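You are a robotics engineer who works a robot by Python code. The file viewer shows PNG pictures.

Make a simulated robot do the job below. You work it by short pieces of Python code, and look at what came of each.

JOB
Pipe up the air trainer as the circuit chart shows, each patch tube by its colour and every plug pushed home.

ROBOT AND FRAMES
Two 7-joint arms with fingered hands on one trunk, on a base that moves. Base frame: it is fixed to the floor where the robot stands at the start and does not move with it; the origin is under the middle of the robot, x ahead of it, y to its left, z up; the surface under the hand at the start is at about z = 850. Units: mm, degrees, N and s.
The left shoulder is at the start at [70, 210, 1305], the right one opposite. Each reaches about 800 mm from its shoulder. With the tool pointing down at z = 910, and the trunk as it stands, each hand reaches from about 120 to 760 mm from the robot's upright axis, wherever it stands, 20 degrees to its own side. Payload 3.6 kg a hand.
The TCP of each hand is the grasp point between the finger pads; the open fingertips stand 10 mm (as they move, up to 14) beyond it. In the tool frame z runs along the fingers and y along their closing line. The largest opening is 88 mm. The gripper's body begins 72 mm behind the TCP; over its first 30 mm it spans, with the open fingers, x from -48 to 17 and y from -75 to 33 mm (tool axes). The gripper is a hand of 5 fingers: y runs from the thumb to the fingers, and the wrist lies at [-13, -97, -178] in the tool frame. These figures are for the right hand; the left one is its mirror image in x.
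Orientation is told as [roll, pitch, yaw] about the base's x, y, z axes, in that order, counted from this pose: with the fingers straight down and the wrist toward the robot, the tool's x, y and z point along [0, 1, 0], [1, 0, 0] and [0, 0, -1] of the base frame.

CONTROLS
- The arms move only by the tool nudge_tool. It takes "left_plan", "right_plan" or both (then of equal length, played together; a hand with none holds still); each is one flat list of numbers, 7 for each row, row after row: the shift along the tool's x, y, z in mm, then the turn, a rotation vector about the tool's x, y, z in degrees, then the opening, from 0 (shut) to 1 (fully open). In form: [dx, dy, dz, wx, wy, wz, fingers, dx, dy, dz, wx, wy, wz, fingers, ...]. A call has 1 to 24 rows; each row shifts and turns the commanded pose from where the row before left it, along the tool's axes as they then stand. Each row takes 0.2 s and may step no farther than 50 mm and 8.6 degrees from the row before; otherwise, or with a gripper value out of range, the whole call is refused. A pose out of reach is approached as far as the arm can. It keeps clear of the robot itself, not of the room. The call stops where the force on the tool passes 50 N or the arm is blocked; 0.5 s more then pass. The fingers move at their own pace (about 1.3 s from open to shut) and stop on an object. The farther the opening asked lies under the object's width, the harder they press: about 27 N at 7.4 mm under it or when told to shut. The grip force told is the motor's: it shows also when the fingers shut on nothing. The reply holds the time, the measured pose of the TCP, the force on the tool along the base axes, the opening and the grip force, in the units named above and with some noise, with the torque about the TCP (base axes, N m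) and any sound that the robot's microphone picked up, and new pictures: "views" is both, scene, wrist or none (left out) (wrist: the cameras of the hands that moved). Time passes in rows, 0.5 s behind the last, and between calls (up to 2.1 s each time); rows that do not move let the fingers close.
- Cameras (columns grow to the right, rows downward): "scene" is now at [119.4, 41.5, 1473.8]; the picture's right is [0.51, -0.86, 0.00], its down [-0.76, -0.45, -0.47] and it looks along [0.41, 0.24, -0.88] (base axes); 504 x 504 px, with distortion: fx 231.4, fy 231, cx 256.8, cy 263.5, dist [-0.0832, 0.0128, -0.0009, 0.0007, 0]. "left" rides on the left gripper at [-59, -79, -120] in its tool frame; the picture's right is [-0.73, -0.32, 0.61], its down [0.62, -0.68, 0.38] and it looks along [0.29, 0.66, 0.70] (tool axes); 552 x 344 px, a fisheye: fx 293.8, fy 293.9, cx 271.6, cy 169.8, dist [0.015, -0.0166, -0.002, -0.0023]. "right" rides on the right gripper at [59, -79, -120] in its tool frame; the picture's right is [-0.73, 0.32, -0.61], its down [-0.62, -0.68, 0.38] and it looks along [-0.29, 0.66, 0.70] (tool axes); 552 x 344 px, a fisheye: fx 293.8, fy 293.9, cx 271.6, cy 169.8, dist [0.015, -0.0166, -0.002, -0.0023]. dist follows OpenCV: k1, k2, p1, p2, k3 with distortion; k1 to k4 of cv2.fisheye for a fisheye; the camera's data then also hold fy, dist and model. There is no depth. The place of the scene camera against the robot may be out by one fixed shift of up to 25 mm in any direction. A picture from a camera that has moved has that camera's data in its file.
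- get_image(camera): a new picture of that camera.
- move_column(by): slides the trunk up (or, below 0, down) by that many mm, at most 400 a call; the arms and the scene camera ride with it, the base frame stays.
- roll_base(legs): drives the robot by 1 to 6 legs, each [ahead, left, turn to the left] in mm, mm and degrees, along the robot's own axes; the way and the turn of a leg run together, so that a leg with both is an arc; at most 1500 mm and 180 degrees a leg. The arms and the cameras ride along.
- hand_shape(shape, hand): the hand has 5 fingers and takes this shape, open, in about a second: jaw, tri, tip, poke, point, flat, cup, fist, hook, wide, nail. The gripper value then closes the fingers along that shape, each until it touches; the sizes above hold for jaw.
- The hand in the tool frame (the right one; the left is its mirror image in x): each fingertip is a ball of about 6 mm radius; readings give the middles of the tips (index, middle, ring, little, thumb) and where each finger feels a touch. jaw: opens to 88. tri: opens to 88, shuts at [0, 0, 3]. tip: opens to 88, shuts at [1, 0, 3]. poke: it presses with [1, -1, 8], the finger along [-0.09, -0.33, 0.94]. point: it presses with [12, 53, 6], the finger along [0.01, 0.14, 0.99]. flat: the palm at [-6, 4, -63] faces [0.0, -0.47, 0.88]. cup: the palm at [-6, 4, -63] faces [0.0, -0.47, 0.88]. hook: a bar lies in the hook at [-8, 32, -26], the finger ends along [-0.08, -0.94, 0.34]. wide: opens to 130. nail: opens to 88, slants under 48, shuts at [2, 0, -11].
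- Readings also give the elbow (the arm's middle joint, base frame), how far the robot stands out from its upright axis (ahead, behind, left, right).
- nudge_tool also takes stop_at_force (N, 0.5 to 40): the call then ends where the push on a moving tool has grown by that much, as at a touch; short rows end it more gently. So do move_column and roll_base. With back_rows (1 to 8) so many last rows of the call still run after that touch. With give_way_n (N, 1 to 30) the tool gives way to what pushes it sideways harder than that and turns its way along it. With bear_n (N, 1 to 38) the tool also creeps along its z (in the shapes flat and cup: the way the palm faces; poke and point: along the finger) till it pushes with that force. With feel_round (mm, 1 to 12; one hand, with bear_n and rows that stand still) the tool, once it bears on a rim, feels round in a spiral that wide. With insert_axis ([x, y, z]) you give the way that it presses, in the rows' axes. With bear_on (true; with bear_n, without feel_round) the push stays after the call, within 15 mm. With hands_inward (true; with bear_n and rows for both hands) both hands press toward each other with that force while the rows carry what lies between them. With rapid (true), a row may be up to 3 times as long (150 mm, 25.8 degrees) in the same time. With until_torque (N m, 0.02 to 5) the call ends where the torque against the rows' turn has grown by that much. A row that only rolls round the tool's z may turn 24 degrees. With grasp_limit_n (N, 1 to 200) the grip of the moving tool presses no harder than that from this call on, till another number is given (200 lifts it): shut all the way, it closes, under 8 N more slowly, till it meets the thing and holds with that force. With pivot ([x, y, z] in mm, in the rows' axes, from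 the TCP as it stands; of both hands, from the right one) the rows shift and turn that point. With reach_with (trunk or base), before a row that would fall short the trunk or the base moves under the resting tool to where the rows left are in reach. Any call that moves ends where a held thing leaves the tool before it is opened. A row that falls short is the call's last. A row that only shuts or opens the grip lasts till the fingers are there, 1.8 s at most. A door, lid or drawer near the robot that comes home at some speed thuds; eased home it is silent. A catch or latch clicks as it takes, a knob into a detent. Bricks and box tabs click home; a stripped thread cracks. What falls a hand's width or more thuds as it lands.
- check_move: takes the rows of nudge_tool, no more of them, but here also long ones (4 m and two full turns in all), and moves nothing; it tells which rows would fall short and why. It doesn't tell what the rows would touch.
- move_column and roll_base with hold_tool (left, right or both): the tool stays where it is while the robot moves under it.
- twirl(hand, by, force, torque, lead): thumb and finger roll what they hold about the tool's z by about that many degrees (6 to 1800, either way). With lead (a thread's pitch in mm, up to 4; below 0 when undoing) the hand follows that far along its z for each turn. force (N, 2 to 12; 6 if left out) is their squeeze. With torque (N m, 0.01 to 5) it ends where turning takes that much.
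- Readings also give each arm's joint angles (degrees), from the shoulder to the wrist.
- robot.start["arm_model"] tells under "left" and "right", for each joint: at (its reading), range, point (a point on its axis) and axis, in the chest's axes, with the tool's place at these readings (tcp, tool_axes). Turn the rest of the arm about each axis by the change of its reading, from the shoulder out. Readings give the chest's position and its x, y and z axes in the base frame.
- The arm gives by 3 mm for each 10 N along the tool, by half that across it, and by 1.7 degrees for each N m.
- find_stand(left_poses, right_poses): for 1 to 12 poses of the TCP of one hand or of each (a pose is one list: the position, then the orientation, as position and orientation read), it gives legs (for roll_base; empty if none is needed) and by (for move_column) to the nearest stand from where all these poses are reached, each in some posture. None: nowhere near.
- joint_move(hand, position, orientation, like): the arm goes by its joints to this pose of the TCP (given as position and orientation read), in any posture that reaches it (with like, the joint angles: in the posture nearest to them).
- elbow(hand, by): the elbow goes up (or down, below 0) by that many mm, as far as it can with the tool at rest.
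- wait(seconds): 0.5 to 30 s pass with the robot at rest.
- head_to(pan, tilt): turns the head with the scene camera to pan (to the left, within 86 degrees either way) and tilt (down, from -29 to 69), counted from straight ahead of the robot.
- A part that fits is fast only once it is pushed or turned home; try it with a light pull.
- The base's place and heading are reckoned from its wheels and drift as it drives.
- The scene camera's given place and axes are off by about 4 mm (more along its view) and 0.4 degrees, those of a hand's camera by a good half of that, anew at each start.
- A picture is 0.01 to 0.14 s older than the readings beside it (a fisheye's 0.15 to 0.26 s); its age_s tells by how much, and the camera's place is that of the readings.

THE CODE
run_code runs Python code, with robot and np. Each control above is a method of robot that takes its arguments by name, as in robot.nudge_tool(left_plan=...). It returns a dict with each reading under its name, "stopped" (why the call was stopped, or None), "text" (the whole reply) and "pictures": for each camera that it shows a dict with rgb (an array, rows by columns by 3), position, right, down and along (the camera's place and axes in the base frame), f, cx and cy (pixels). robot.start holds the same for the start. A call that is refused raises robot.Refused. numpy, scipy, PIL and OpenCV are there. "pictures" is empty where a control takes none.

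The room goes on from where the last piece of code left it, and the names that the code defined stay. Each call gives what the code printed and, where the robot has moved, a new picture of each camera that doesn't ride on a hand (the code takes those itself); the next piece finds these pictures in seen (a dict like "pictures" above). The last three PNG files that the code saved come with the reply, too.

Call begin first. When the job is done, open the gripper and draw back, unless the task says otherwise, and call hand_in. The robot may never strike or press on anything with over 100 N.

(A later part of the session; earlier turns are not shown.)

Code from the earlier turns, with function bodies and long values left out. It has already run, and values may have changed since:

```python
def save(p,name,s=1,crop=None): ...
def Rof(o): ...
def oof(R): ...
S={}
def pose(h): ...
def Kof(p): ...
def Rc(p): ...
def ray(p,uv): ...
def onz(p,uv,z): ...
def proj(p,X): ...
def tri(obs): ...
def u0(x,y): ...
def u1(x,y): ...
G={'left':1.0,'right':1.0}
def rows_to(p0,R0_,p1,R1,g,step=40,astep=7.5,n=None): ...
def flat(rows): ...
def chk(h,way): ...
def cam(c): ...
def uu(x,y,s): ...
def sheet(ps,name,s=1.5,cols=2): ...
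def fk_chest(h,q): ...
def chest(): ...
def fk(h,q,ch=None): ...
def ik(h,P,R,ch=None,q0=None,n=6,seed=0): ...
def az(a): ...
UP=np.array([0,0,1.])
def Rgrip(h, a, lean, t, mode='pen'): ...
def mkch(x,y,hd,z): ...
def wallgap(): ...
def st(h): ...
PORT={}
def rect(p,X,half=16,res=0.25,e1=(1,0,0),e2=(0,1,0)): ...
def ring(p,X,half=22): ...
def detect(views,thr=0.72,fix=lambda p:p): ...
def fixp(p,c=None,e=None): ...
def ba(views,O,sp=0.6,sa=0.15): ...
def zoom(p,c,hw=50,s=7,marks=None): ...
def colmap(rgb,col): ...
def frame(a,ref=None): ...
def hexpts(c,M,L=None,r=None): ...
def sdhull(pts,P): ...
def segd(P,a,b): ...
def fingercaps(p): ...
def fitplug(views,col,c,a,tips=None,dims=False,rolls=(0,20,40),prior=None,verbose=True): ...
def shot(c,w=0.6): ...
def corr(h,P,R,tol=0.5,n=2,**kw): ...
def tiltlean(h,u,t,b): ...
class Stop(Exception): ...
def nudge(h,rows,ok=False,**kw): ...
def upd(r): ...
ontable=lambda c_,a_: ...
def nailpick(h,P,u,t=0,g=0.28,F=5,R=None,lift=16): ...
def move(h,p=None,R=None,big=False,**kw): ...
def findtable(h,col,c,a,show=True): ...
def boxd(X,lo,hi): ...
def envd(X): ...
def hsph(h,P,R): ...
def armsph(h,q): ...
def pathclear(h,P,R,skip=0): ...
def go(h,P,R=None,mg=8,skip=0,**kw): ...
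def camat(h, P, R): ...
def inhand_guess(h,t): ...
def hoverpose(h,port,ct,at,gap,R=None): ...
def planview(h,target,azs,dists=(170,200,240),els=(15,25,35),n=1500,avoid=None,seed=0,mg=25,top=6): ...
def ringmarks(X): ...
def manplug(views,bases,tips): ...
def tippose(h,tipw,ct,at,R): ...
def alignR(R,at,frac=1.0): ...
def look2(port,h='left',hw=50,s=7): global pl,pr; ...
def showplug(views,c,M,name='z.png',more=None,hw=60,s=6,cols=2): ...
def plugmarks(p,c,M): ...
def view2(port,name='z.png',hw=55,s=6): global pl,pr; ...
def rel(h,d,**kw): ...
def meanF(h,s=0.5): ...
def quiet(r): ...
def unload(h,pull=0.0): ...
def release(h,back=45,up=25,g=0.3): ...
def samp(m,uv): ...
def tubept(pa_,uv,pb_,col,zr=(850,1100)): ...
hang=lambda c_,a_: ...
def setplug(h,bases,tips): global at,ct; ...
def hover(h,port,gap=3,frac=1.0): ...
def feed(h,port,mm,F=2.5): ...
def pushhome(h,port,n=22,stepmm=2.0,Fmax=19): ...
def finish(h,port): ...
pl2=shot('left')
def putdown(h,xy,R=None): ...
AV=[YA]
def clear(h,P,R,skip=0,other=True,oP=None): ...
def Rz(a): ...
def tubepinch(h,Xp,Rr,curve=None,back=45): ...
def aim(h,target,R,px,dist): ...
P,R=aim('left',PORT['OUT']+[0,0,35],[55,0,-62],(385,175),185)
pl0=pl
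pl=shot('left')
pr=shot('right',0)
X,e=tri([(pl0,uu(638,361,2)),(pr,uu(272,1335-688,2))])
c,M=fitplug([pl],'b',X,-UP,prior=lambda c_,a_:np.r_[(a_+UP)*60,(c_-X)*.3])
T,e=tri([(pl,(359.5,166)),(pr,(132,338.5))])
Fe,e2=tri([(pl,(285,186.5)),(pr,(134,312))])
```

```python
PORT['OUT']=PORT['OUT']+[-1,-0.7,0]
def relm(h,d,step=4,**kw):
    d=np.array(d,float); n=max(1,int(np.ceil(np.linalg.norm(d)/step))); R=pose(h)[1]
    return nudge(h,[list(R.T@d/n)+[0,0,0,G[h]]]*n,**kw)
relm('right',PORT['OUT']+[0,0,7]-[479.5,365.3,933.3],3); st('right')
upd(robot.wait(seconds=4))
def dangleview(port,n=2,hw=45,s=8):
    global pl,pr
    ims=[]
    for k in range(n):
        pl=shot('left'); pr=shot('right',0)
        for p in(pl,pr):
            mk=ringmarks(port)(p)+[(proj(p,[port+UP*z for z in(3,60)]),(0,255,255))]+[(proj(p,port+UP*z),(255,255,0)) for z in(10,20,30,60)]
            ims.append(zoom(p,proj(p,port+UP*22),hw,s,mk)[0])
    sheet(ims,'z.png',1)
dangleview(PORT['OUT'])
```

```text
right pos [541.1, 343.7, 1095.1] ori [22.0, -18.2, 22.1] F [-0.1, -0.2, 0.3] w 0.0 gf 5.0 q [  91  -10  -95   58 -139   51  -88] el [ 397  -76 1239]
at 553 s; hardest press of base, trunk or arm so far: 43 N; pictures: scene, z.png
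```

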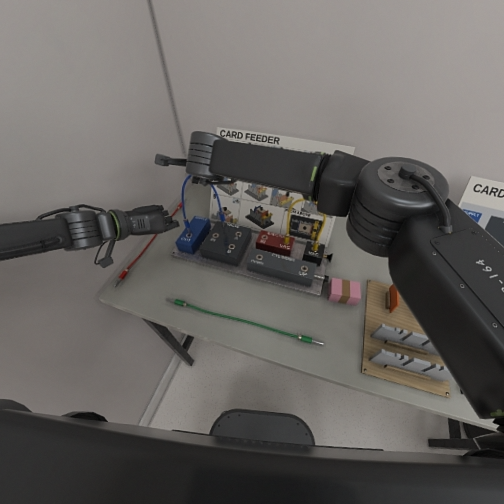

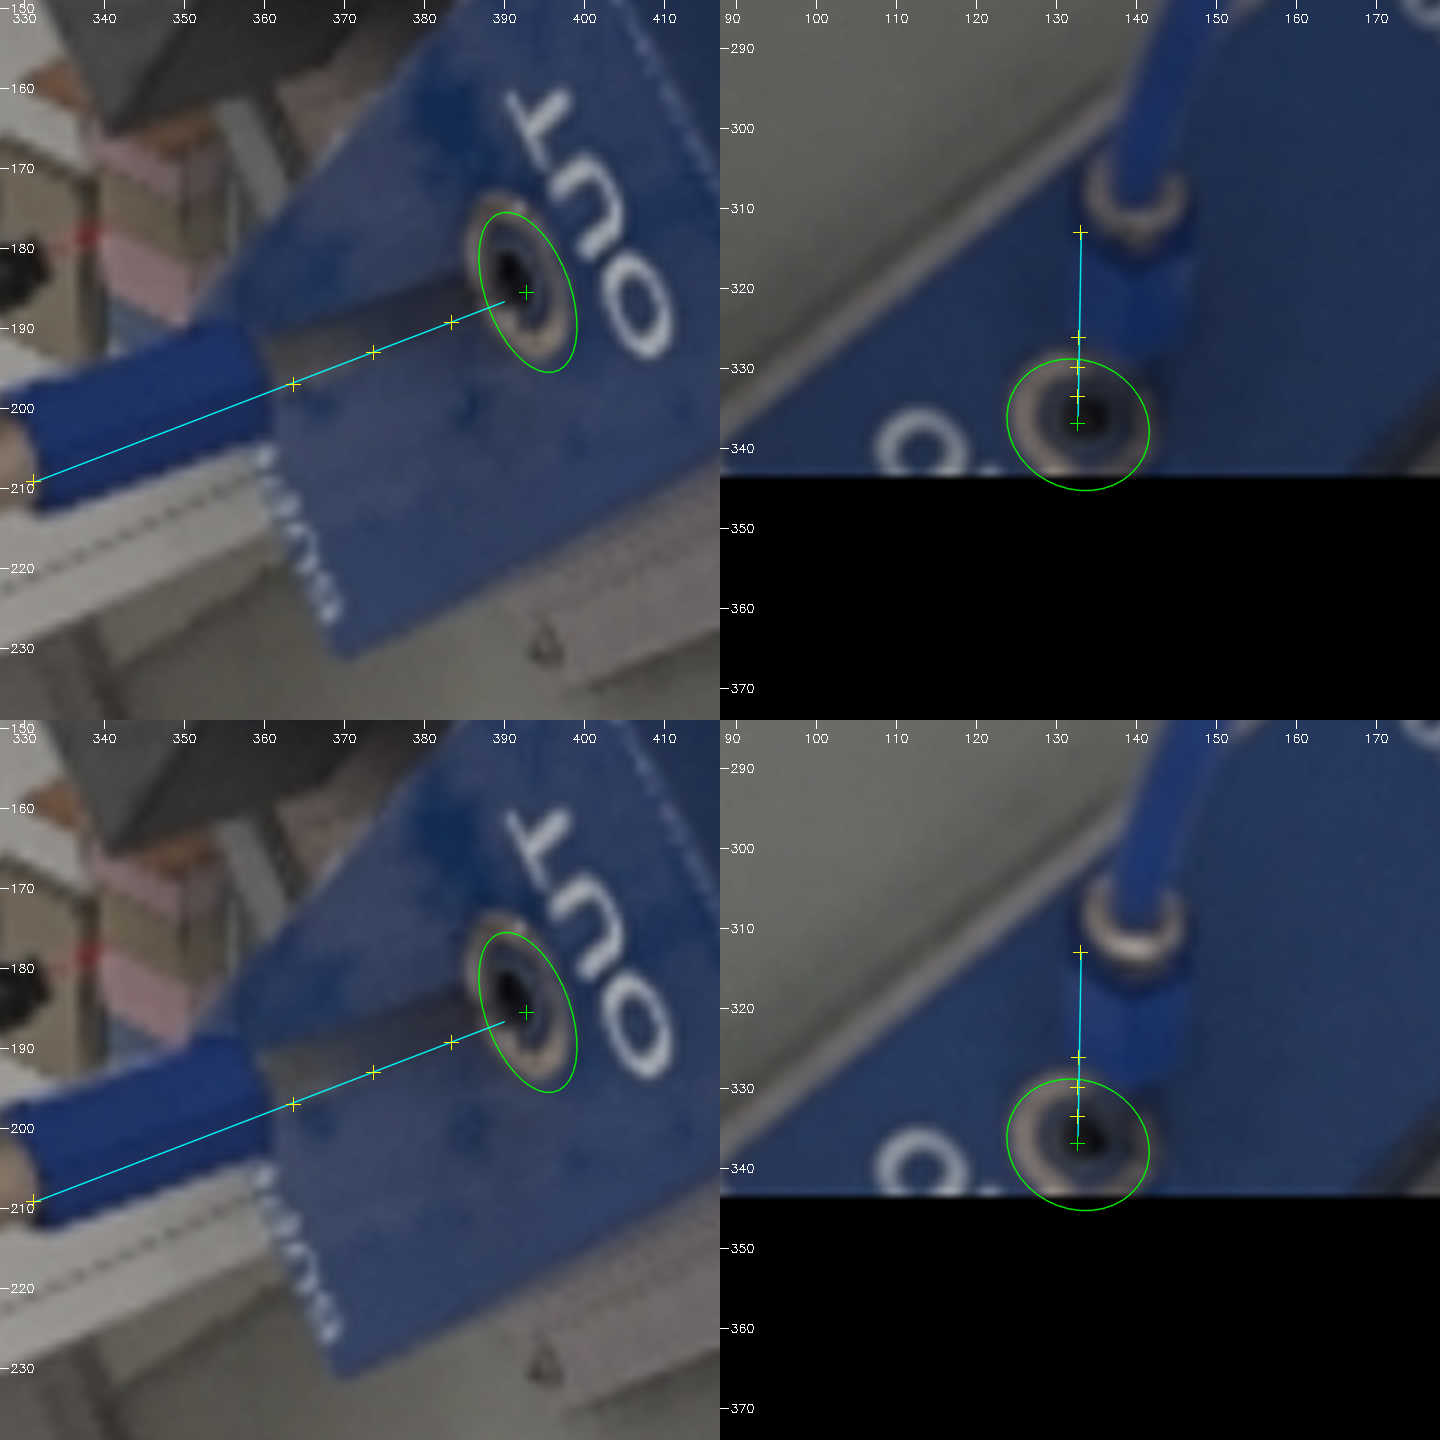

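```python
def reltri(port,rings,pts):
    off=[np.array(rg)-proj(p,port) for p,rg in zip((pl,pr),rings)]; out=[]
    for a_,b_ in pts:
        X,e=tri([(pl,np.array(a_)-off[0]),(pr,np.array(b_)-off[1])]); print('rel',X-port,e); out.append(X-port)
    return out
o=reltri(PORT['OUT'],[(391.3,183.8),(133,336)],[((327.3,207.3),(139.8,308.8)),((359,196.3),(139,323))])
```

```text
rel [ 6.41 -0.89 59.91] [0.2, 0.2]
rel [ 6.11 -0.89 30.04] [0.5, 0.5]
at 553 s; hardest press of base, trunk or arm so far: 43 N; pictures: none, as the robot has not moved
```

```python
relm('right',[0,0,5],2); relm('right',[-6.3,0.9,0],2); upd(robot.wait(seconds=3)); st('right')
dangleview(PORT['OUT'],1)
```

```text
right pos [534.0, 345.3, 1099.9] ori [22.0, -18.2, 22.1] F [0.3, -0.1, -0.3] w 0.0 gf 4.8 q [  92  -10  -95   59 -139   52  -87] el [ 398  -76 1239]
at 560 s; hardest press of base, trunk or arm so far: 43 N; pictures: scene, z.png
```

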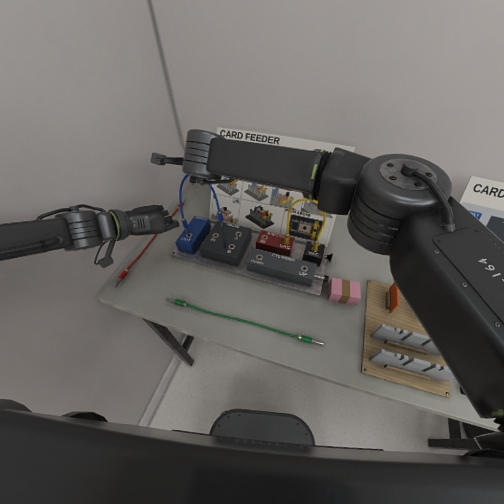

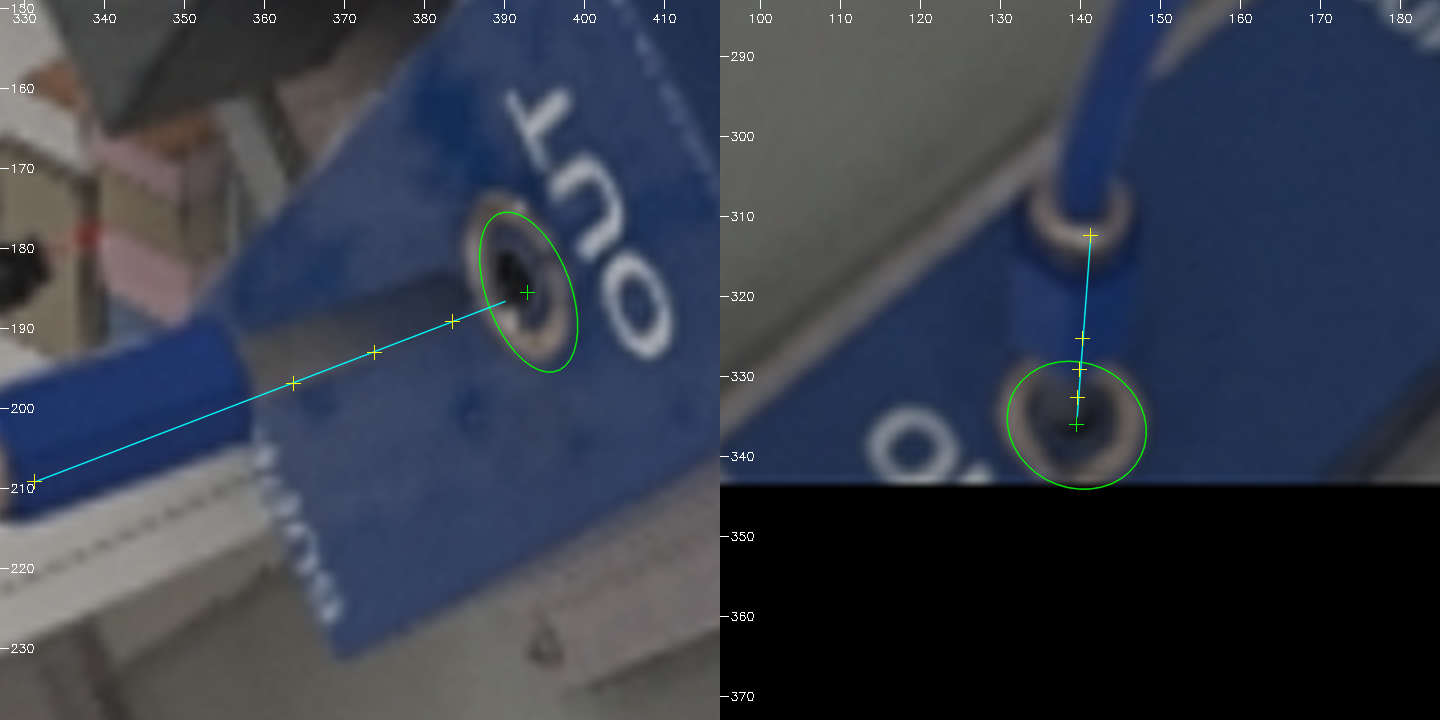

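```python
relm('right',[0,0,-18],1.5); upd(robot.wait(seconds=1)); st('right')
dangleview(PORT['OUT'],1)
```

```text
right pos [533.5, 344.2, 1081.8] ori [22.0, -18.2, 22.1] F [0.3, 0.1, -0.5] w 0.0 gf 5.4 q [  90  -11  -96   59 -141   51  -86] el [ 395  -76 1231]
at 564 s; hardest press of base, trunk or arm so far: 43 N; pictures: scene, z.png
```

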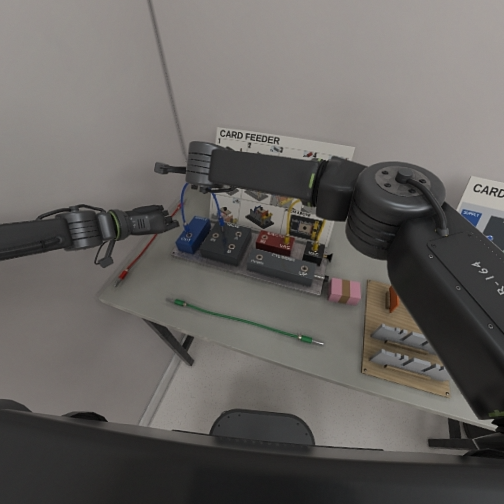

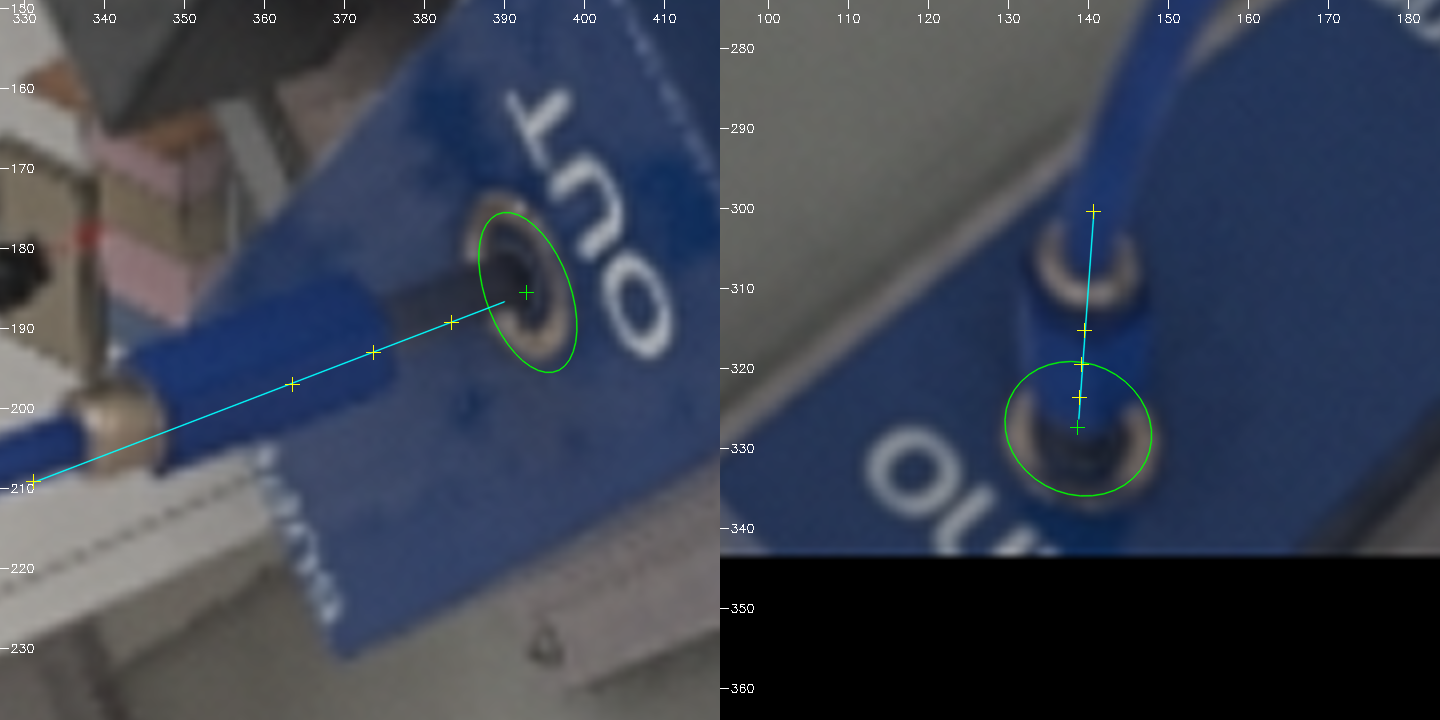

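```python
def gripstanding(h,port,gap,lean=205,t=24,col=None):
    G[h]=0.33; nudge(h,[[0]*6+[.33]]); tp=np.array(S[h+'_fingertips']); mid=(tp[0]+tp[4])/2
    R=Rgrip(h,-UP,az(lean),t); mid=np.array([mid[0],-2.0,-10.5]); P=port+UP*(gap+17)-R@mid
    print({k:round(v) for k,v in clear(h,P-UP*gap,R,1).items()})
    go(h,P+az(lean)*40,R,step=20,skip=1); corr(h,P+az(lean)*40,R,n=1)
    move(h,P+az(lean)*6,R,step=8,quiet=True); corr(h,P+az(lean)*6,R,n=1); move(h,P,R,step=3,stop_at_force=3)
    p=shot(h); i0=zoom(p,(300 if h=='left' else 250,210),60,5)[0]
    G[h]=0; nudge(h,[[0]*6+[0]]*3,grasp_limit_n=8); F=meanF(h); print('F',F,S[h+'_grip_width'],S.get(h+'_touch'))
    for k in range(2):
        if np.linalg.norm(F[:2])>1.5: rel(h,np.r_[np.clip(F[:2]*.4,-2,2),0]); F=meanF(h)
    nudge(h,[[0]*6+[0]]*3,grasp_limit_n=20); F=meanF(h); print('F',F,S[h+'_grip_width'],S[h+'_finger_force'],S.get(h+'_touch'))
    p=shot(h); sheet([i0,zoom(p,(300 if h=='left' else 250,210),60,5)[0]],'n.png',1)
gripstanding('left',PORT['OUT'],17.5)
```

```text
{'table': 33, 'trainer': 7, 'card': 126, 'wall': 114, 'back': 267, 'pink': 385, 'board': 467, 'chart': 666, 'other': 107, 'tubes': 249}
left pos [472.5, 375.8, 932.5] ori [66.0, -0.2, -64.9] F [-0.7, 1.3, 0.5] w 29.0 gf 0.1 q [ 42  65 -69  98  10   2 -18] el [  17  430 1129] ('wall', (49, 131))
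left pos [508.1, 391.8, 931.8] ori [65.9, -0.5, -65.0] F [0.4, -0.1, 0.1] w 29.0 gf 0.0 q [ 53  60 -79  88  10   6 -14] el [  55  427 1134] ('wall', (56, 119))
F [-0.06 -0.07 -0.09] 6.8 [[-3.0, 4.3, -10.4], None, None, None, [-1.6, -8.9, -10.1]]
F [-0.32  0.13  0.08] 6.3 19.8 [[-1.1, 4.4, -6.9], None, None, None, [-2.4, -8.7, -7.5]]
at 577 s; hardest press of base, trunk or arm so far: 43 N; pictures: scene, n.png
```

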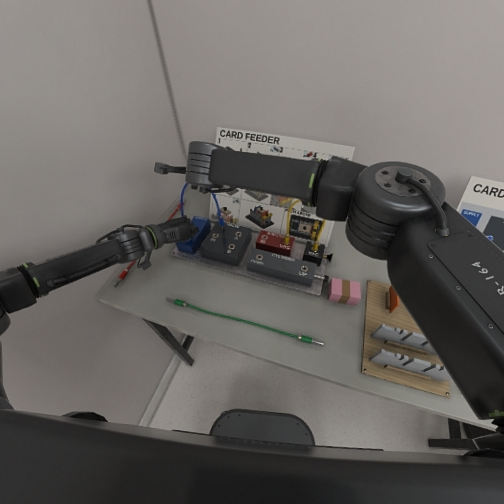

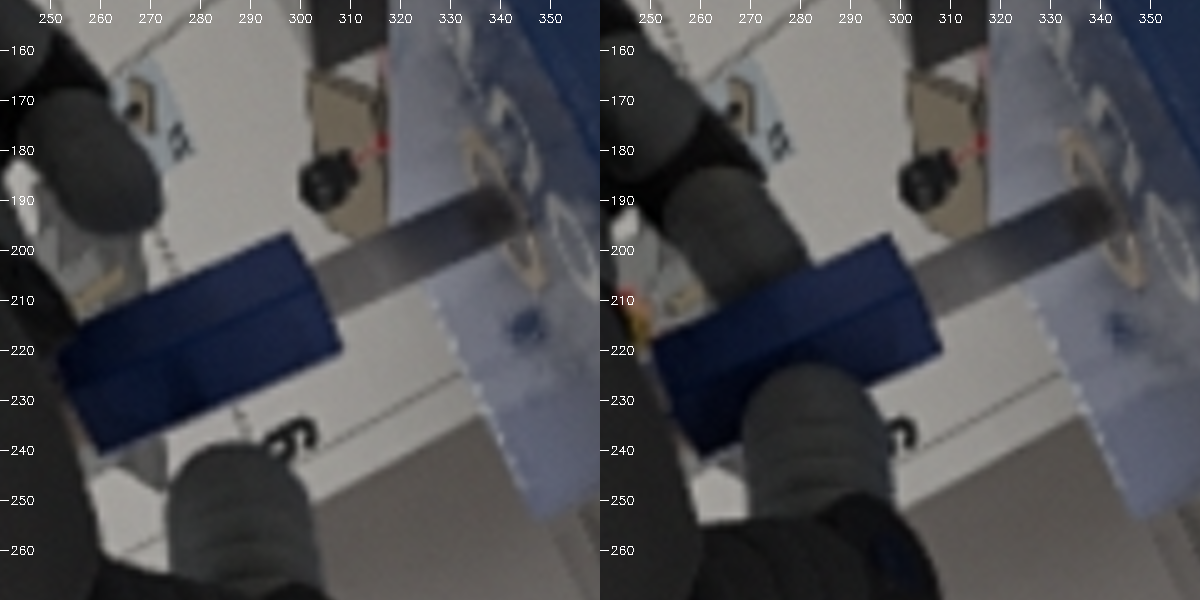

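```python
relm('right',[0,0,-14],3)
ok=pushhome('left',PORT['OUT'])
p=shot('left'); sheet([zoom(p,(290,210),70,5)[0],zoom(shot('right',0),(200,280),70,5)[0]],'n.png',1)
```

```text
>> heard: snap
[(932.1, np.float64(2.7)), (930.7, np.float64(4.1)), (927.5, np.float64(2.9)), (925.9, np.float64(3.5)), (924.9, np.float64(3.4)), (923.0, np.float64(6.2)), (921.4, np.float64(8.4)), (921.5, np.float64(10.1)), (921.0, np.float64(11.9)), (915.6, np.float64(9.1)), (915.0, np.float64(10.3)), (913.7, np.float64(10.3)), (910.8, np.float64(10.4)), (909.6, np.float64(10.5)), 'SNAP', (909.7, np.float64(15.8))] F [ 0.53  1.42 15.83] w 6.1 [[-3.5, 3.8, -8.4], None, None, None, [-3.0, -9.2, -9.3]]
at 598 s; hardest press of base, trunk or arm so far: 43 N; pictures: scene, n.png
```

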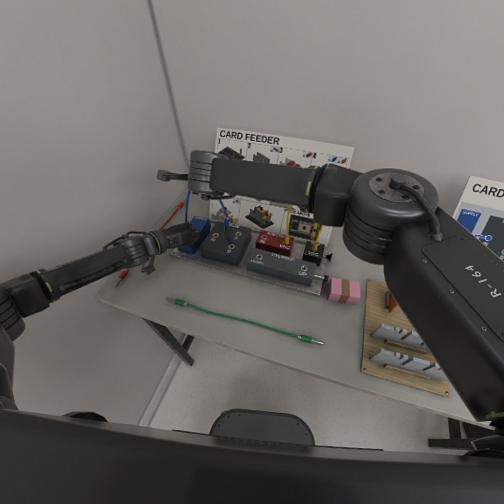

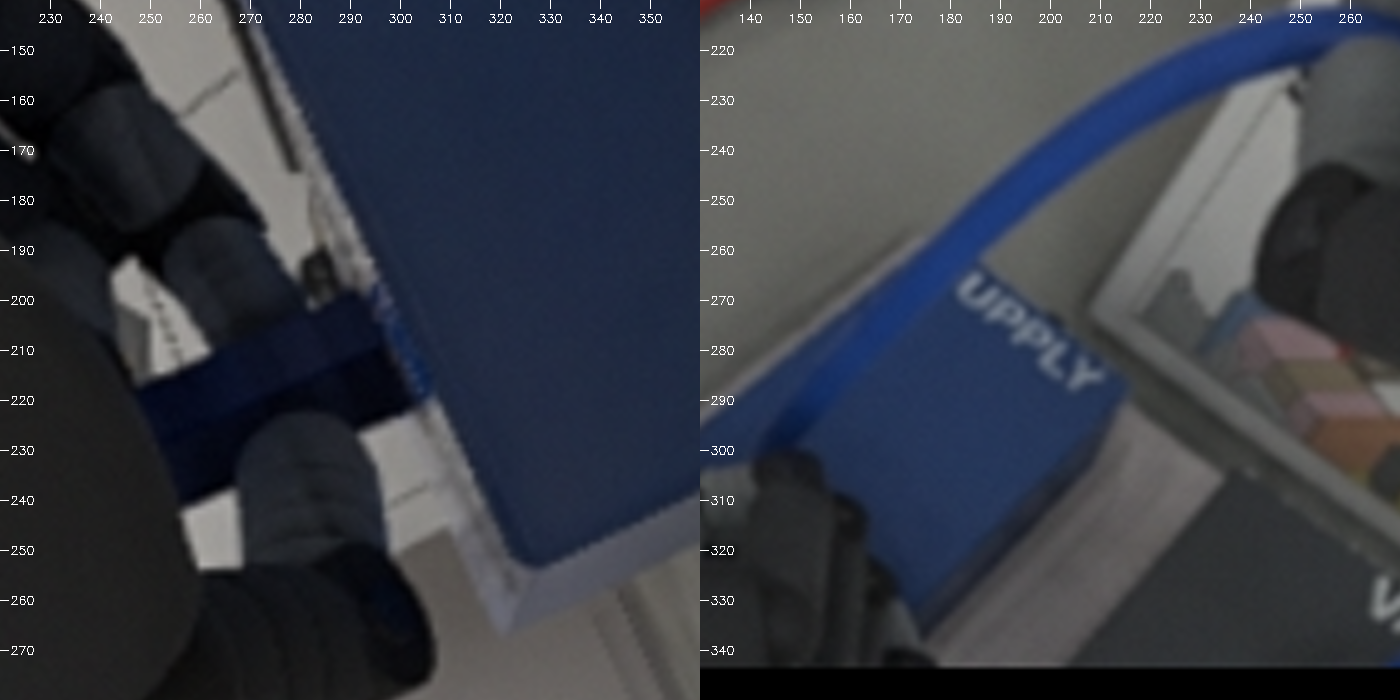

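```python
finish('left',PORT['OUT'])
go('left',[430,340,1000],[55,0,-62],step=20)
upd(robot.wait(seconds=1))
pl=shot('left'); pr=shot('right',0); sheet([pl,pr],'q.png',2,1)
```

```text
unloaded [510.9, 393.0, 912.8] [-1.34  1.74 -3.54]
left pos [469.0, 373.4, 937.6] ori [65.9, -0.3, -64.9] F [-0.5, 0.5, 0.5] w 25.9 gf 0.0 q [ 42  66 -68  99  10   1 -18] el [  12  429 1134] ('wall', (49, 133))
left pos [430.4, 340.7, 1000.5] ori [55.3, -0.1, -62.4] F [-0.2, 0.6, 0.2] w 25.9 gf 0.2 q [  79   76 -102  118   33  -13  -20] el [  -4  447 1211] ('wall', (29, 163))
at 613 s; hardest press of base, trunk or arm so far: 43 N; pictures: scene, q.png
```

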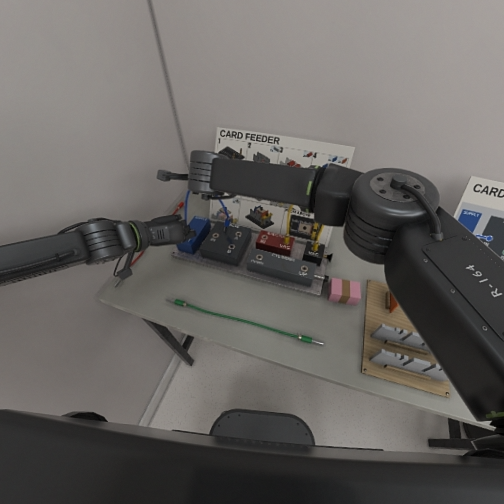

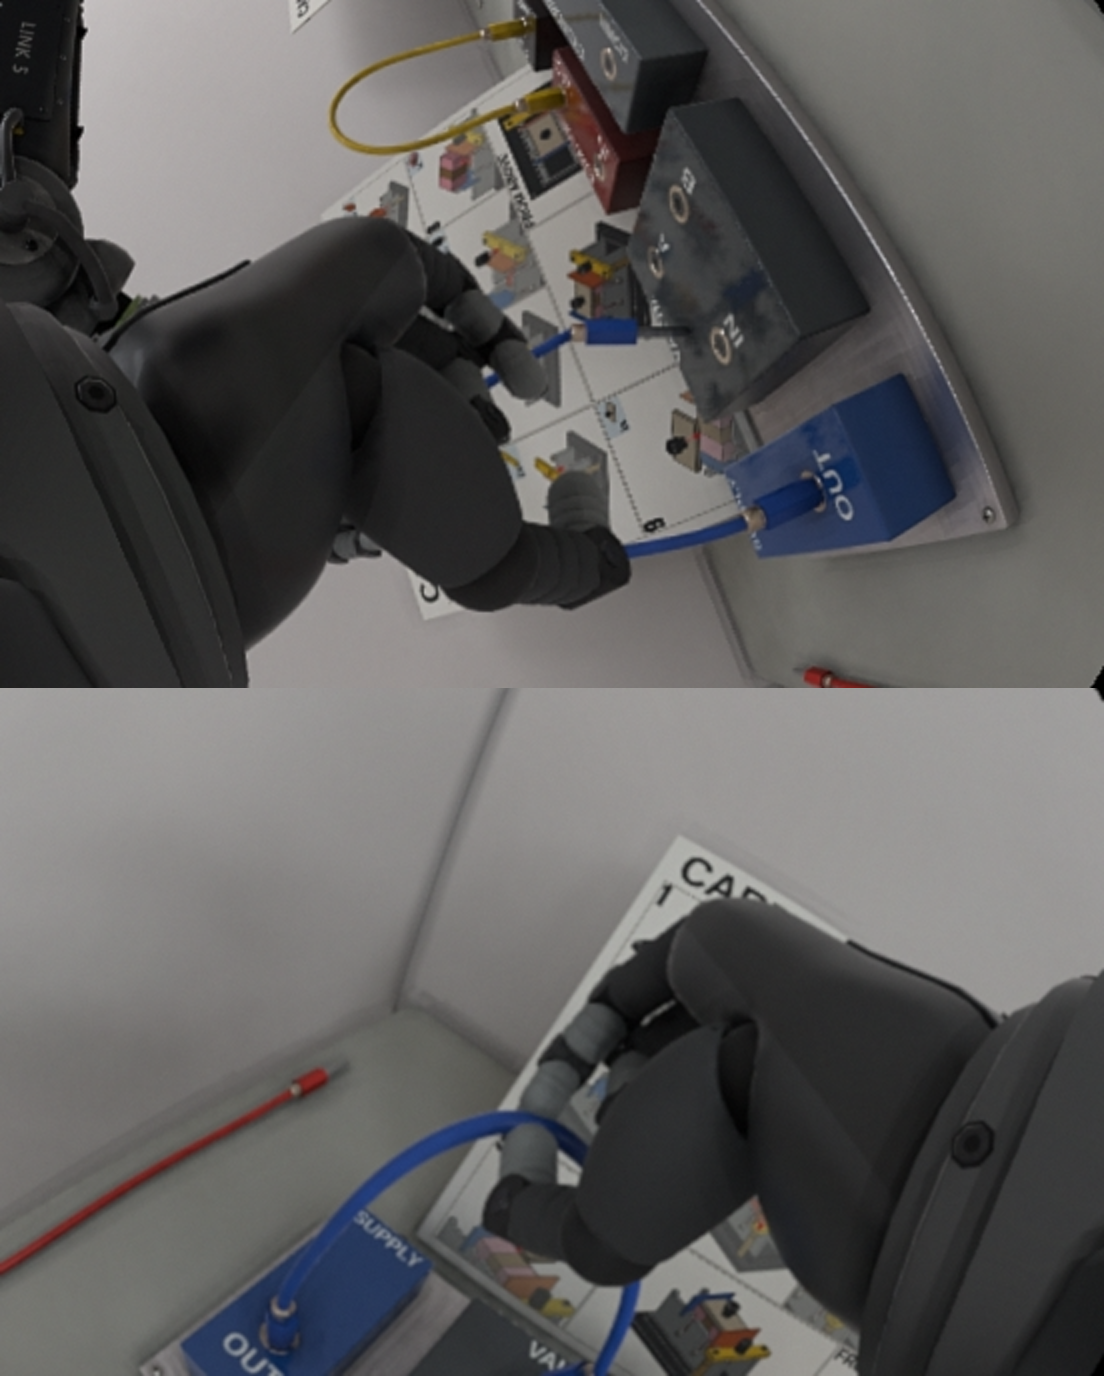

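```python
relm('right',[-12,6,22],2,stop_at_force=2); st('right'); upd(robot.wait(seconds=3))
pa=shot('left')
go('left',[450,270,1000],[55,0,-35],step=20); upd(robot.wait(seconds=1))
pb=shot('left'); pr=shot('right',0)
mk=lambda p,port:ringmarks(port)(p)+[(proj(p,[port+UP*z for z in(3,60)]),(0,255,255))]+[(proj(p,port+UP*z),(255,255,0)) for z in(10,20,30,60)]
sheet([zoom(p,proj(p,PORT['IN']+UP*25),55,6,mk(p,PORT['IN']))[0] for p in(pa,pb)],'z.png',1)
```

```text
>> stopped in row 7 (right hand): the force on the tool changed by as much as was asked
right pos [528.7, 348.2, 1073.6] ori [21.9, -18.2, 22.0] F [-0.1, 0.1, -0.9] w 0.0 gf 4.9 q [  89  -11  -97   59 -142   51  -84] el [ 395  -71 1227] 
left pos [447.4, 270.0, 999.1] ori [54.9, 0.1, -34.8] F [-1.0, -0.7, 0.8] w 26.3 gf 0.1 q [ 61  55 -83 128   5 -66  14] el [  88  422 1141] ('wall', (65, 317))
at 624 s; hardest press of base, trunk or arm so far: 43 N; pictures: scene, z.png
```

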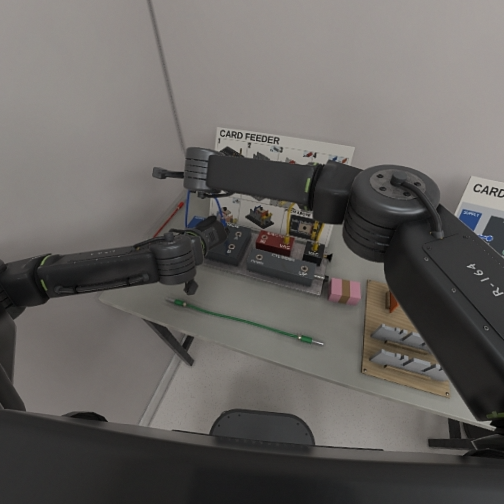

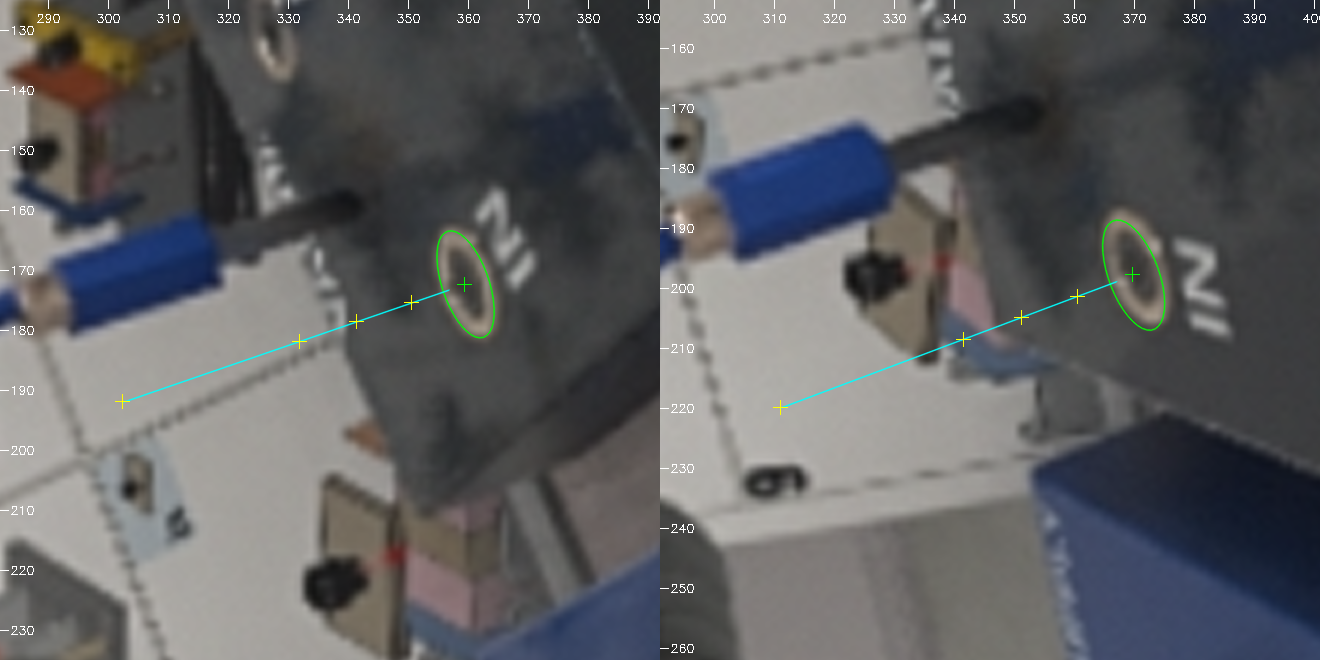

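```python
def reltri(port,views,rings,pts):
    off=[np.array(rg)-proj(p,port) for p,rg in zip(views,rings)]; out=[]
    for q in pts:
        X,e=tri([(p,np.array(a_)-o) for p,a_,o in zip(views,q,off)]); print('rel',X-port,e); out.append(X-port)
    return out
o=reltri(PORT['IN'],[pa,pb],[(359.2,172.3),(370.2,196.5)],[((342.3,159),(354.7,170.3)),((289.3,175.5),(298,190))])
print(meanF('right',1))
```

```text
rel [ 21.04 -22.12   1.57] [0.6, 0.6]
rel [ 19.34 -22.34  61.43] [0.4, 0.4]
[-0.33  0.44 -1.49]
at 625 s; hardest press of base, trunk or arm so far: 43 N; pictures: scene
```

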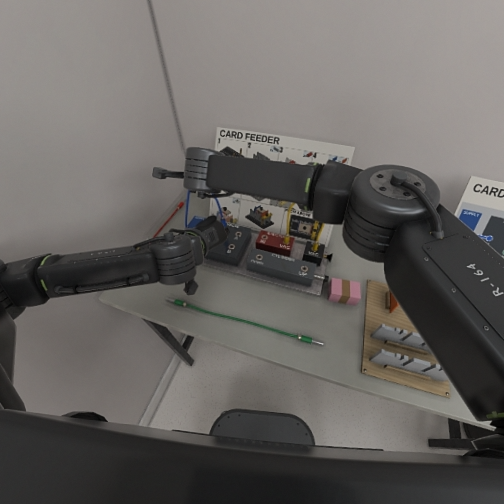

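```python
relm('right',[-20.5,22,4],2,stop_at_force=3); st('right'); upd(robot.wait(seconds=3)); print(meanF('right',1))
pb=shot('left')
go('left',[430,340,1000],[55,0,-62],step=20); upd(robot.wait(seconds=1))
pa=shot('left'); pr=shot('right',0)
sheet([zoom(p,proj(p,PORT['IN']+UP*25),55,6,mk(p,PORT['IN']))[0] for p in(pa,pb)],'z.png',1)
```

```text
right pos [508.4, 369.3, 1078.9] ori [21.9, -18.3, 21.9] F [0.4, -0.3, 0.0] w 0.0 gf 4.5 q [  90  -16  -96   55 -141   52  -84] el [ 377  -51 1231] 
[ 0.28  0.15 -0.89]
left pos [432.5, 341.5, 1001.5] ori [55.4, -0.4, -62.1] F [0.3, 0.5, -1.0] w 26.3 gf 0.1 q [ 75  76 -96 118  36 -13 -23] el [  -4  448 1204] ('wall', (28, 164))
at 637 s; hardest press of base, trunk or arm so far: 43 N; pictures: scene, z.png
```

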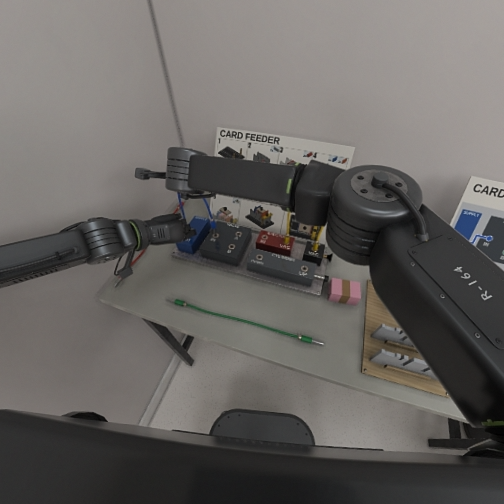

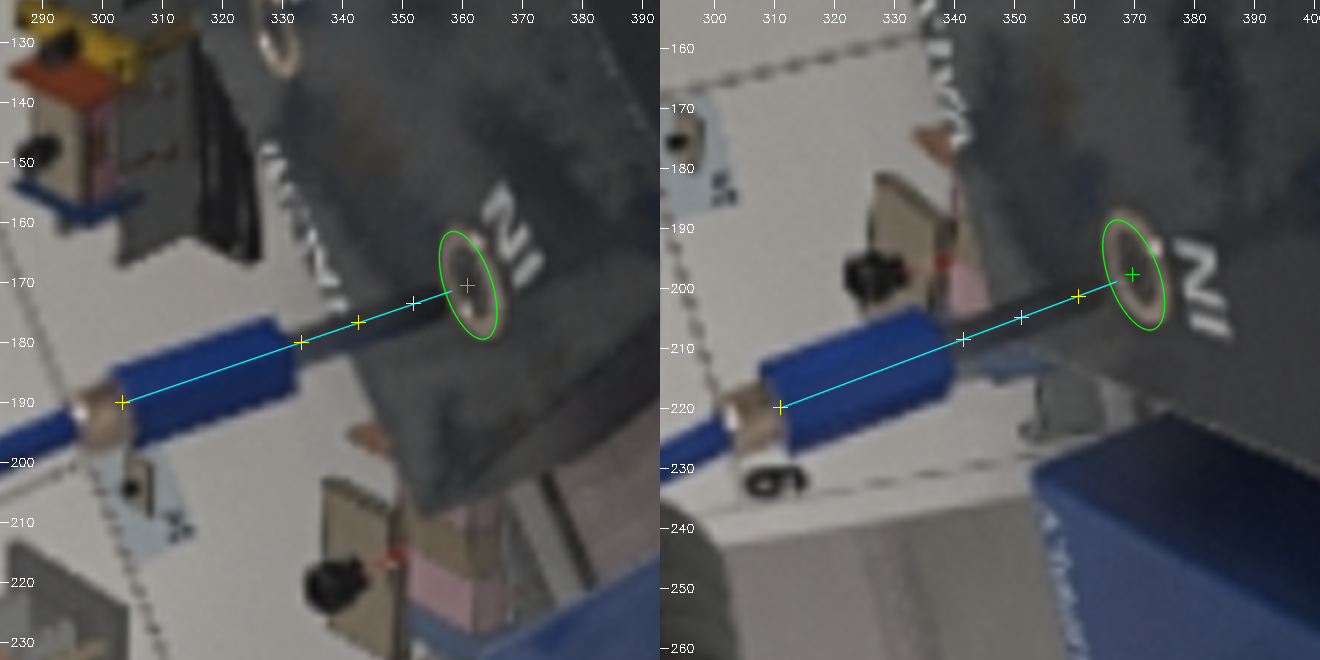

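```python
o=reltri(PORT['IN'],[pa,pb],[(361.2,169.8),(370.2,196.5)],[((331.5,182),(339.3,210.2)),((299.5,192.5),(306.5,221.5))])
d=-(o[0]*2-o[1]); d=-(o[0]+o[1])/2; d[2]=0; print(d)
relm('right',d,1); upd(robot.wait(seconds=2))
relm('right',[0,0,-18],1.5); upd(robot.wait(seconds=1)); st('right')
pa=shot('left')
sheet([zoom(pa,proj(pa,PORT['IN']+UP*25),55,6,mk(pa,PORT['IN']))[0]],'z.png',1,1)
```

```text
rel [ 0.04  1.73 32.98] [0.1, 0.1]
rel [ 0.71  1.33 64.72] [0.1, 0.1]
[-0.37 -1.53  0.  ]
right pos [506.1, 367.3, 1063.4] ori [21.9, -18.3, 22.0] F [1.4, -0.8, -0.1] w 0.0 gf 4.2 q [  88  -16  -98   55 -143   51  -83] el [ 377  -51 1221]
at 644 s; hardest press of base, trunk or arm so far: 43 N; pictures: scene, z.png
```

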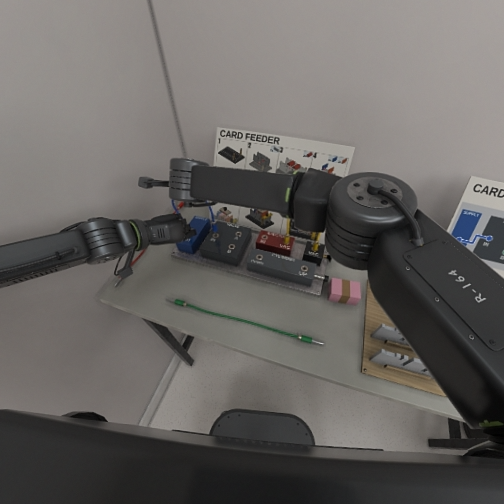

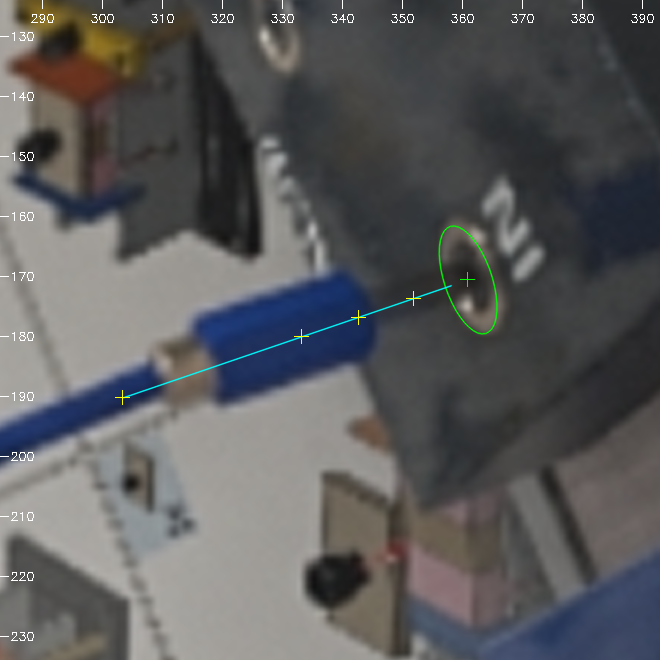

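```python
AV.append(np.array([PORT['OUT']+UP*z for z in range(10,100,15)]))
gripstanding('left',PORT['IN'],19.5,lean=210)
relm('right',[0,0,-12],3)
ok=pushhome('left',PORT['IN'])
p=shot('left'); sheet([zoom(p,(290,210),70,5)[0]],'z.png',1,1)
```

```text
{'table': 33, 'trainer': 7, 'card': 102, 'wall': 209, 'back': 240, 'pink': 302, 'board': 384, 'chart': 579, 'other': 62, 'tubes': 43}
left pos [507.6, 295.8, 933.0] ori [65.7, -0.3, -59.8] F [-0.2, 0.4, 0.2] w 28.7 gf 0.0 q [ 42  54 -68 104  -6 -19  -5] el [  58  408 1094] ('wall', (75, 231))
left pos [542.5, 319.4, 933.8] ori [66.1, 0.0, -60.0] F [0.0, -0.1, 0.5] w 28.7 gf 0.0 q [ 49  51 -72  94  -1 -14  -7] el [  82  406 1099] ('wall', (80, 213))
F [ 0.31 -0.63  0.05] 7.7 [[-3.6, 3.8, -10.3], None, None, None, [-2.7, -8.6, -10.7]]
F [-0.04  0.11  0.54] 6.0 20.1 [[-2.2, 3.8, -8.2], None, None, None, [-2.6, -9.7, -8.9]]
  >> heard: snap
[(933.1, np.float64(3.0)), (932.1, np.float64(4.2)), (929.7, np.float64(3.1)), (927.8, np.float64(3.7)), (925.3, np.float64(3.1)), (924.5, np.float64(6.2)), (922.7, np.float64(9.1)), (922.0, np.float64(11.3)), (921.6, np.float64(13.4)), (918.6, np.float64(9.8)), (915.5, np.float64(10.0)), (913.1, np.float64(10.0)), (912.4, np.float64(10.6)), 'SNAP', (912.5, np.float64(14.6))] F [-0.88  1.64 14.6 ] w 5.9 [[-3.1, 5.1, -10.1], None, None, None, [-2.4, -9.4, -8.9]]
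at 675 s; hardest press of base, trunk or arm so far: 43 N; pictures: scene, n.png, z.png
```

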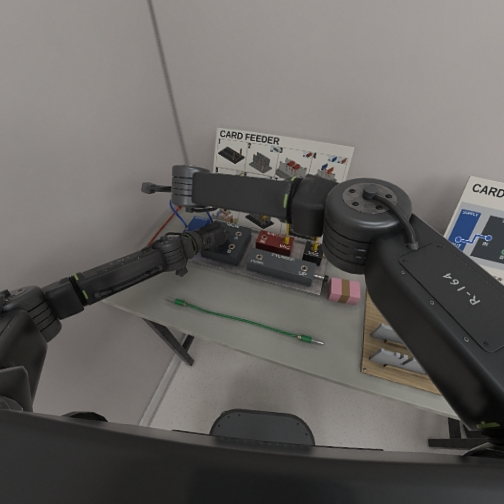

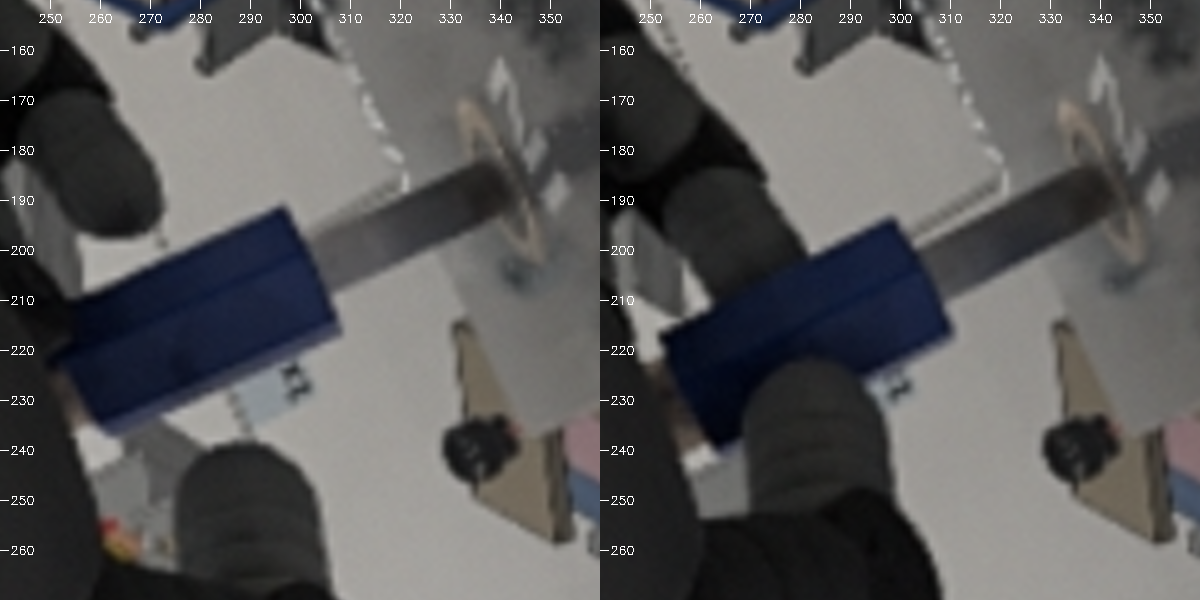

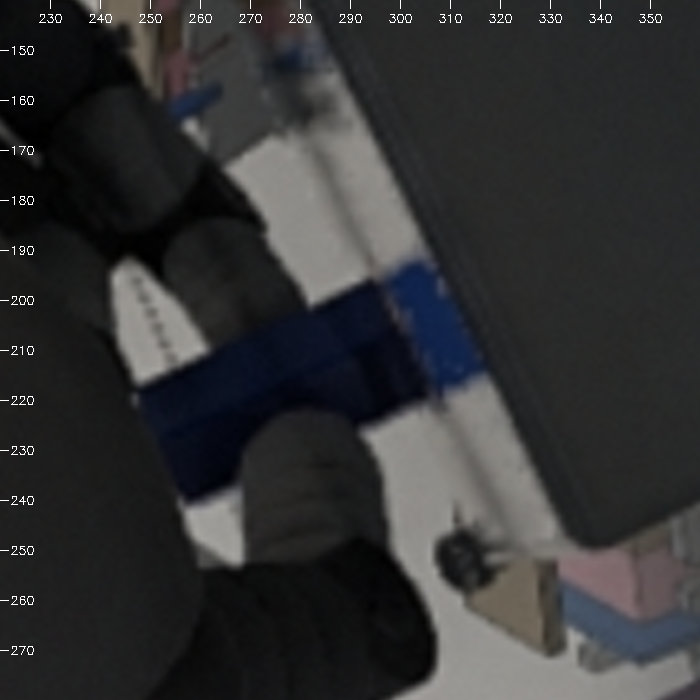

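```python
finish('left',PORT['IN'])
go('left',[420,280,960],[55,0,-60],step=20)
G['right']=0.4; nudge('right',[[0]*6+[.4]]); upd(robot.wait(seconds=1))
move('right',d=-pose('right')[1][:,2]*55,step=8,ok=True)
go('right',[480,220,1140],[15,-10,25]); go('right',[490,40,1120],[0,0,35]); go('right',[500,-90,1080],[-5,0,45])
pl=shot('left'); save(pl,'l.png',2); save(cam('scene'),'s.png',4,(90,130,410,350))
```

```text
unloaded [545.3, 317.8, 915.3] [-2.2  -1.41 -5.14]
left pos [504.7, 294.7, 940.4] ori [66.1, -0.1, -60.0] F [0.1, 0.1, -0.3] w 27.1 gf 0.0 q [ 44  55 -70 105  -6 -20  -3] el [  62  413 1098] ('wall', (71, 232))
left pos [419.8, 279.3, 958.8] ori [55.2, 0.2, -59.7] F [0.2, 0.1, 0.1] w 27.1 gf 0.0 q [ 49  69 -77 124   9 -27  -5] el [   9  437 1152] ('wall', (40, 230))
right pos [500.6, 342.0, 1100.7] ori [22.1, -18.2, 22.0] F [0.0, -0.7, 0.2] w 34.9 gf 0.0 q [  93  -10  -96   68 -141   57  -81] el [ 399  -76 1247] 
right pos [479.7, 220.4, 1138.1] ori [14.9, -9.9, 25.0] F [0.0, 0.2, 0.8] w 34.9 gf 0.1 q [ 101   10  -93   96 -126   70  -86] el [ 443 -178 1295] 
right pos [490.3, 41.0, 1122.4] ori [-0.3, 0.0, 35.2] F [0.7, 0.2, 0.5] w 34.9 gf 0.1 q [ 114   36 -104  118 -108   68 -107] el [ 430 -316 1334] 
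right pos [498.2, -89.9, 1077.6] ori [-4.7, 0.0, 44.9] F [-0.5, 0.7, 0.4] w 34.9 gf 0.0 q [ 113   63 -111  132 -114   60 -129] el [ 381 -447 1289]
at 696 s; hardest press of base, trunk or arm so far: 43 N; pictures: scene, l.png, s.png
```

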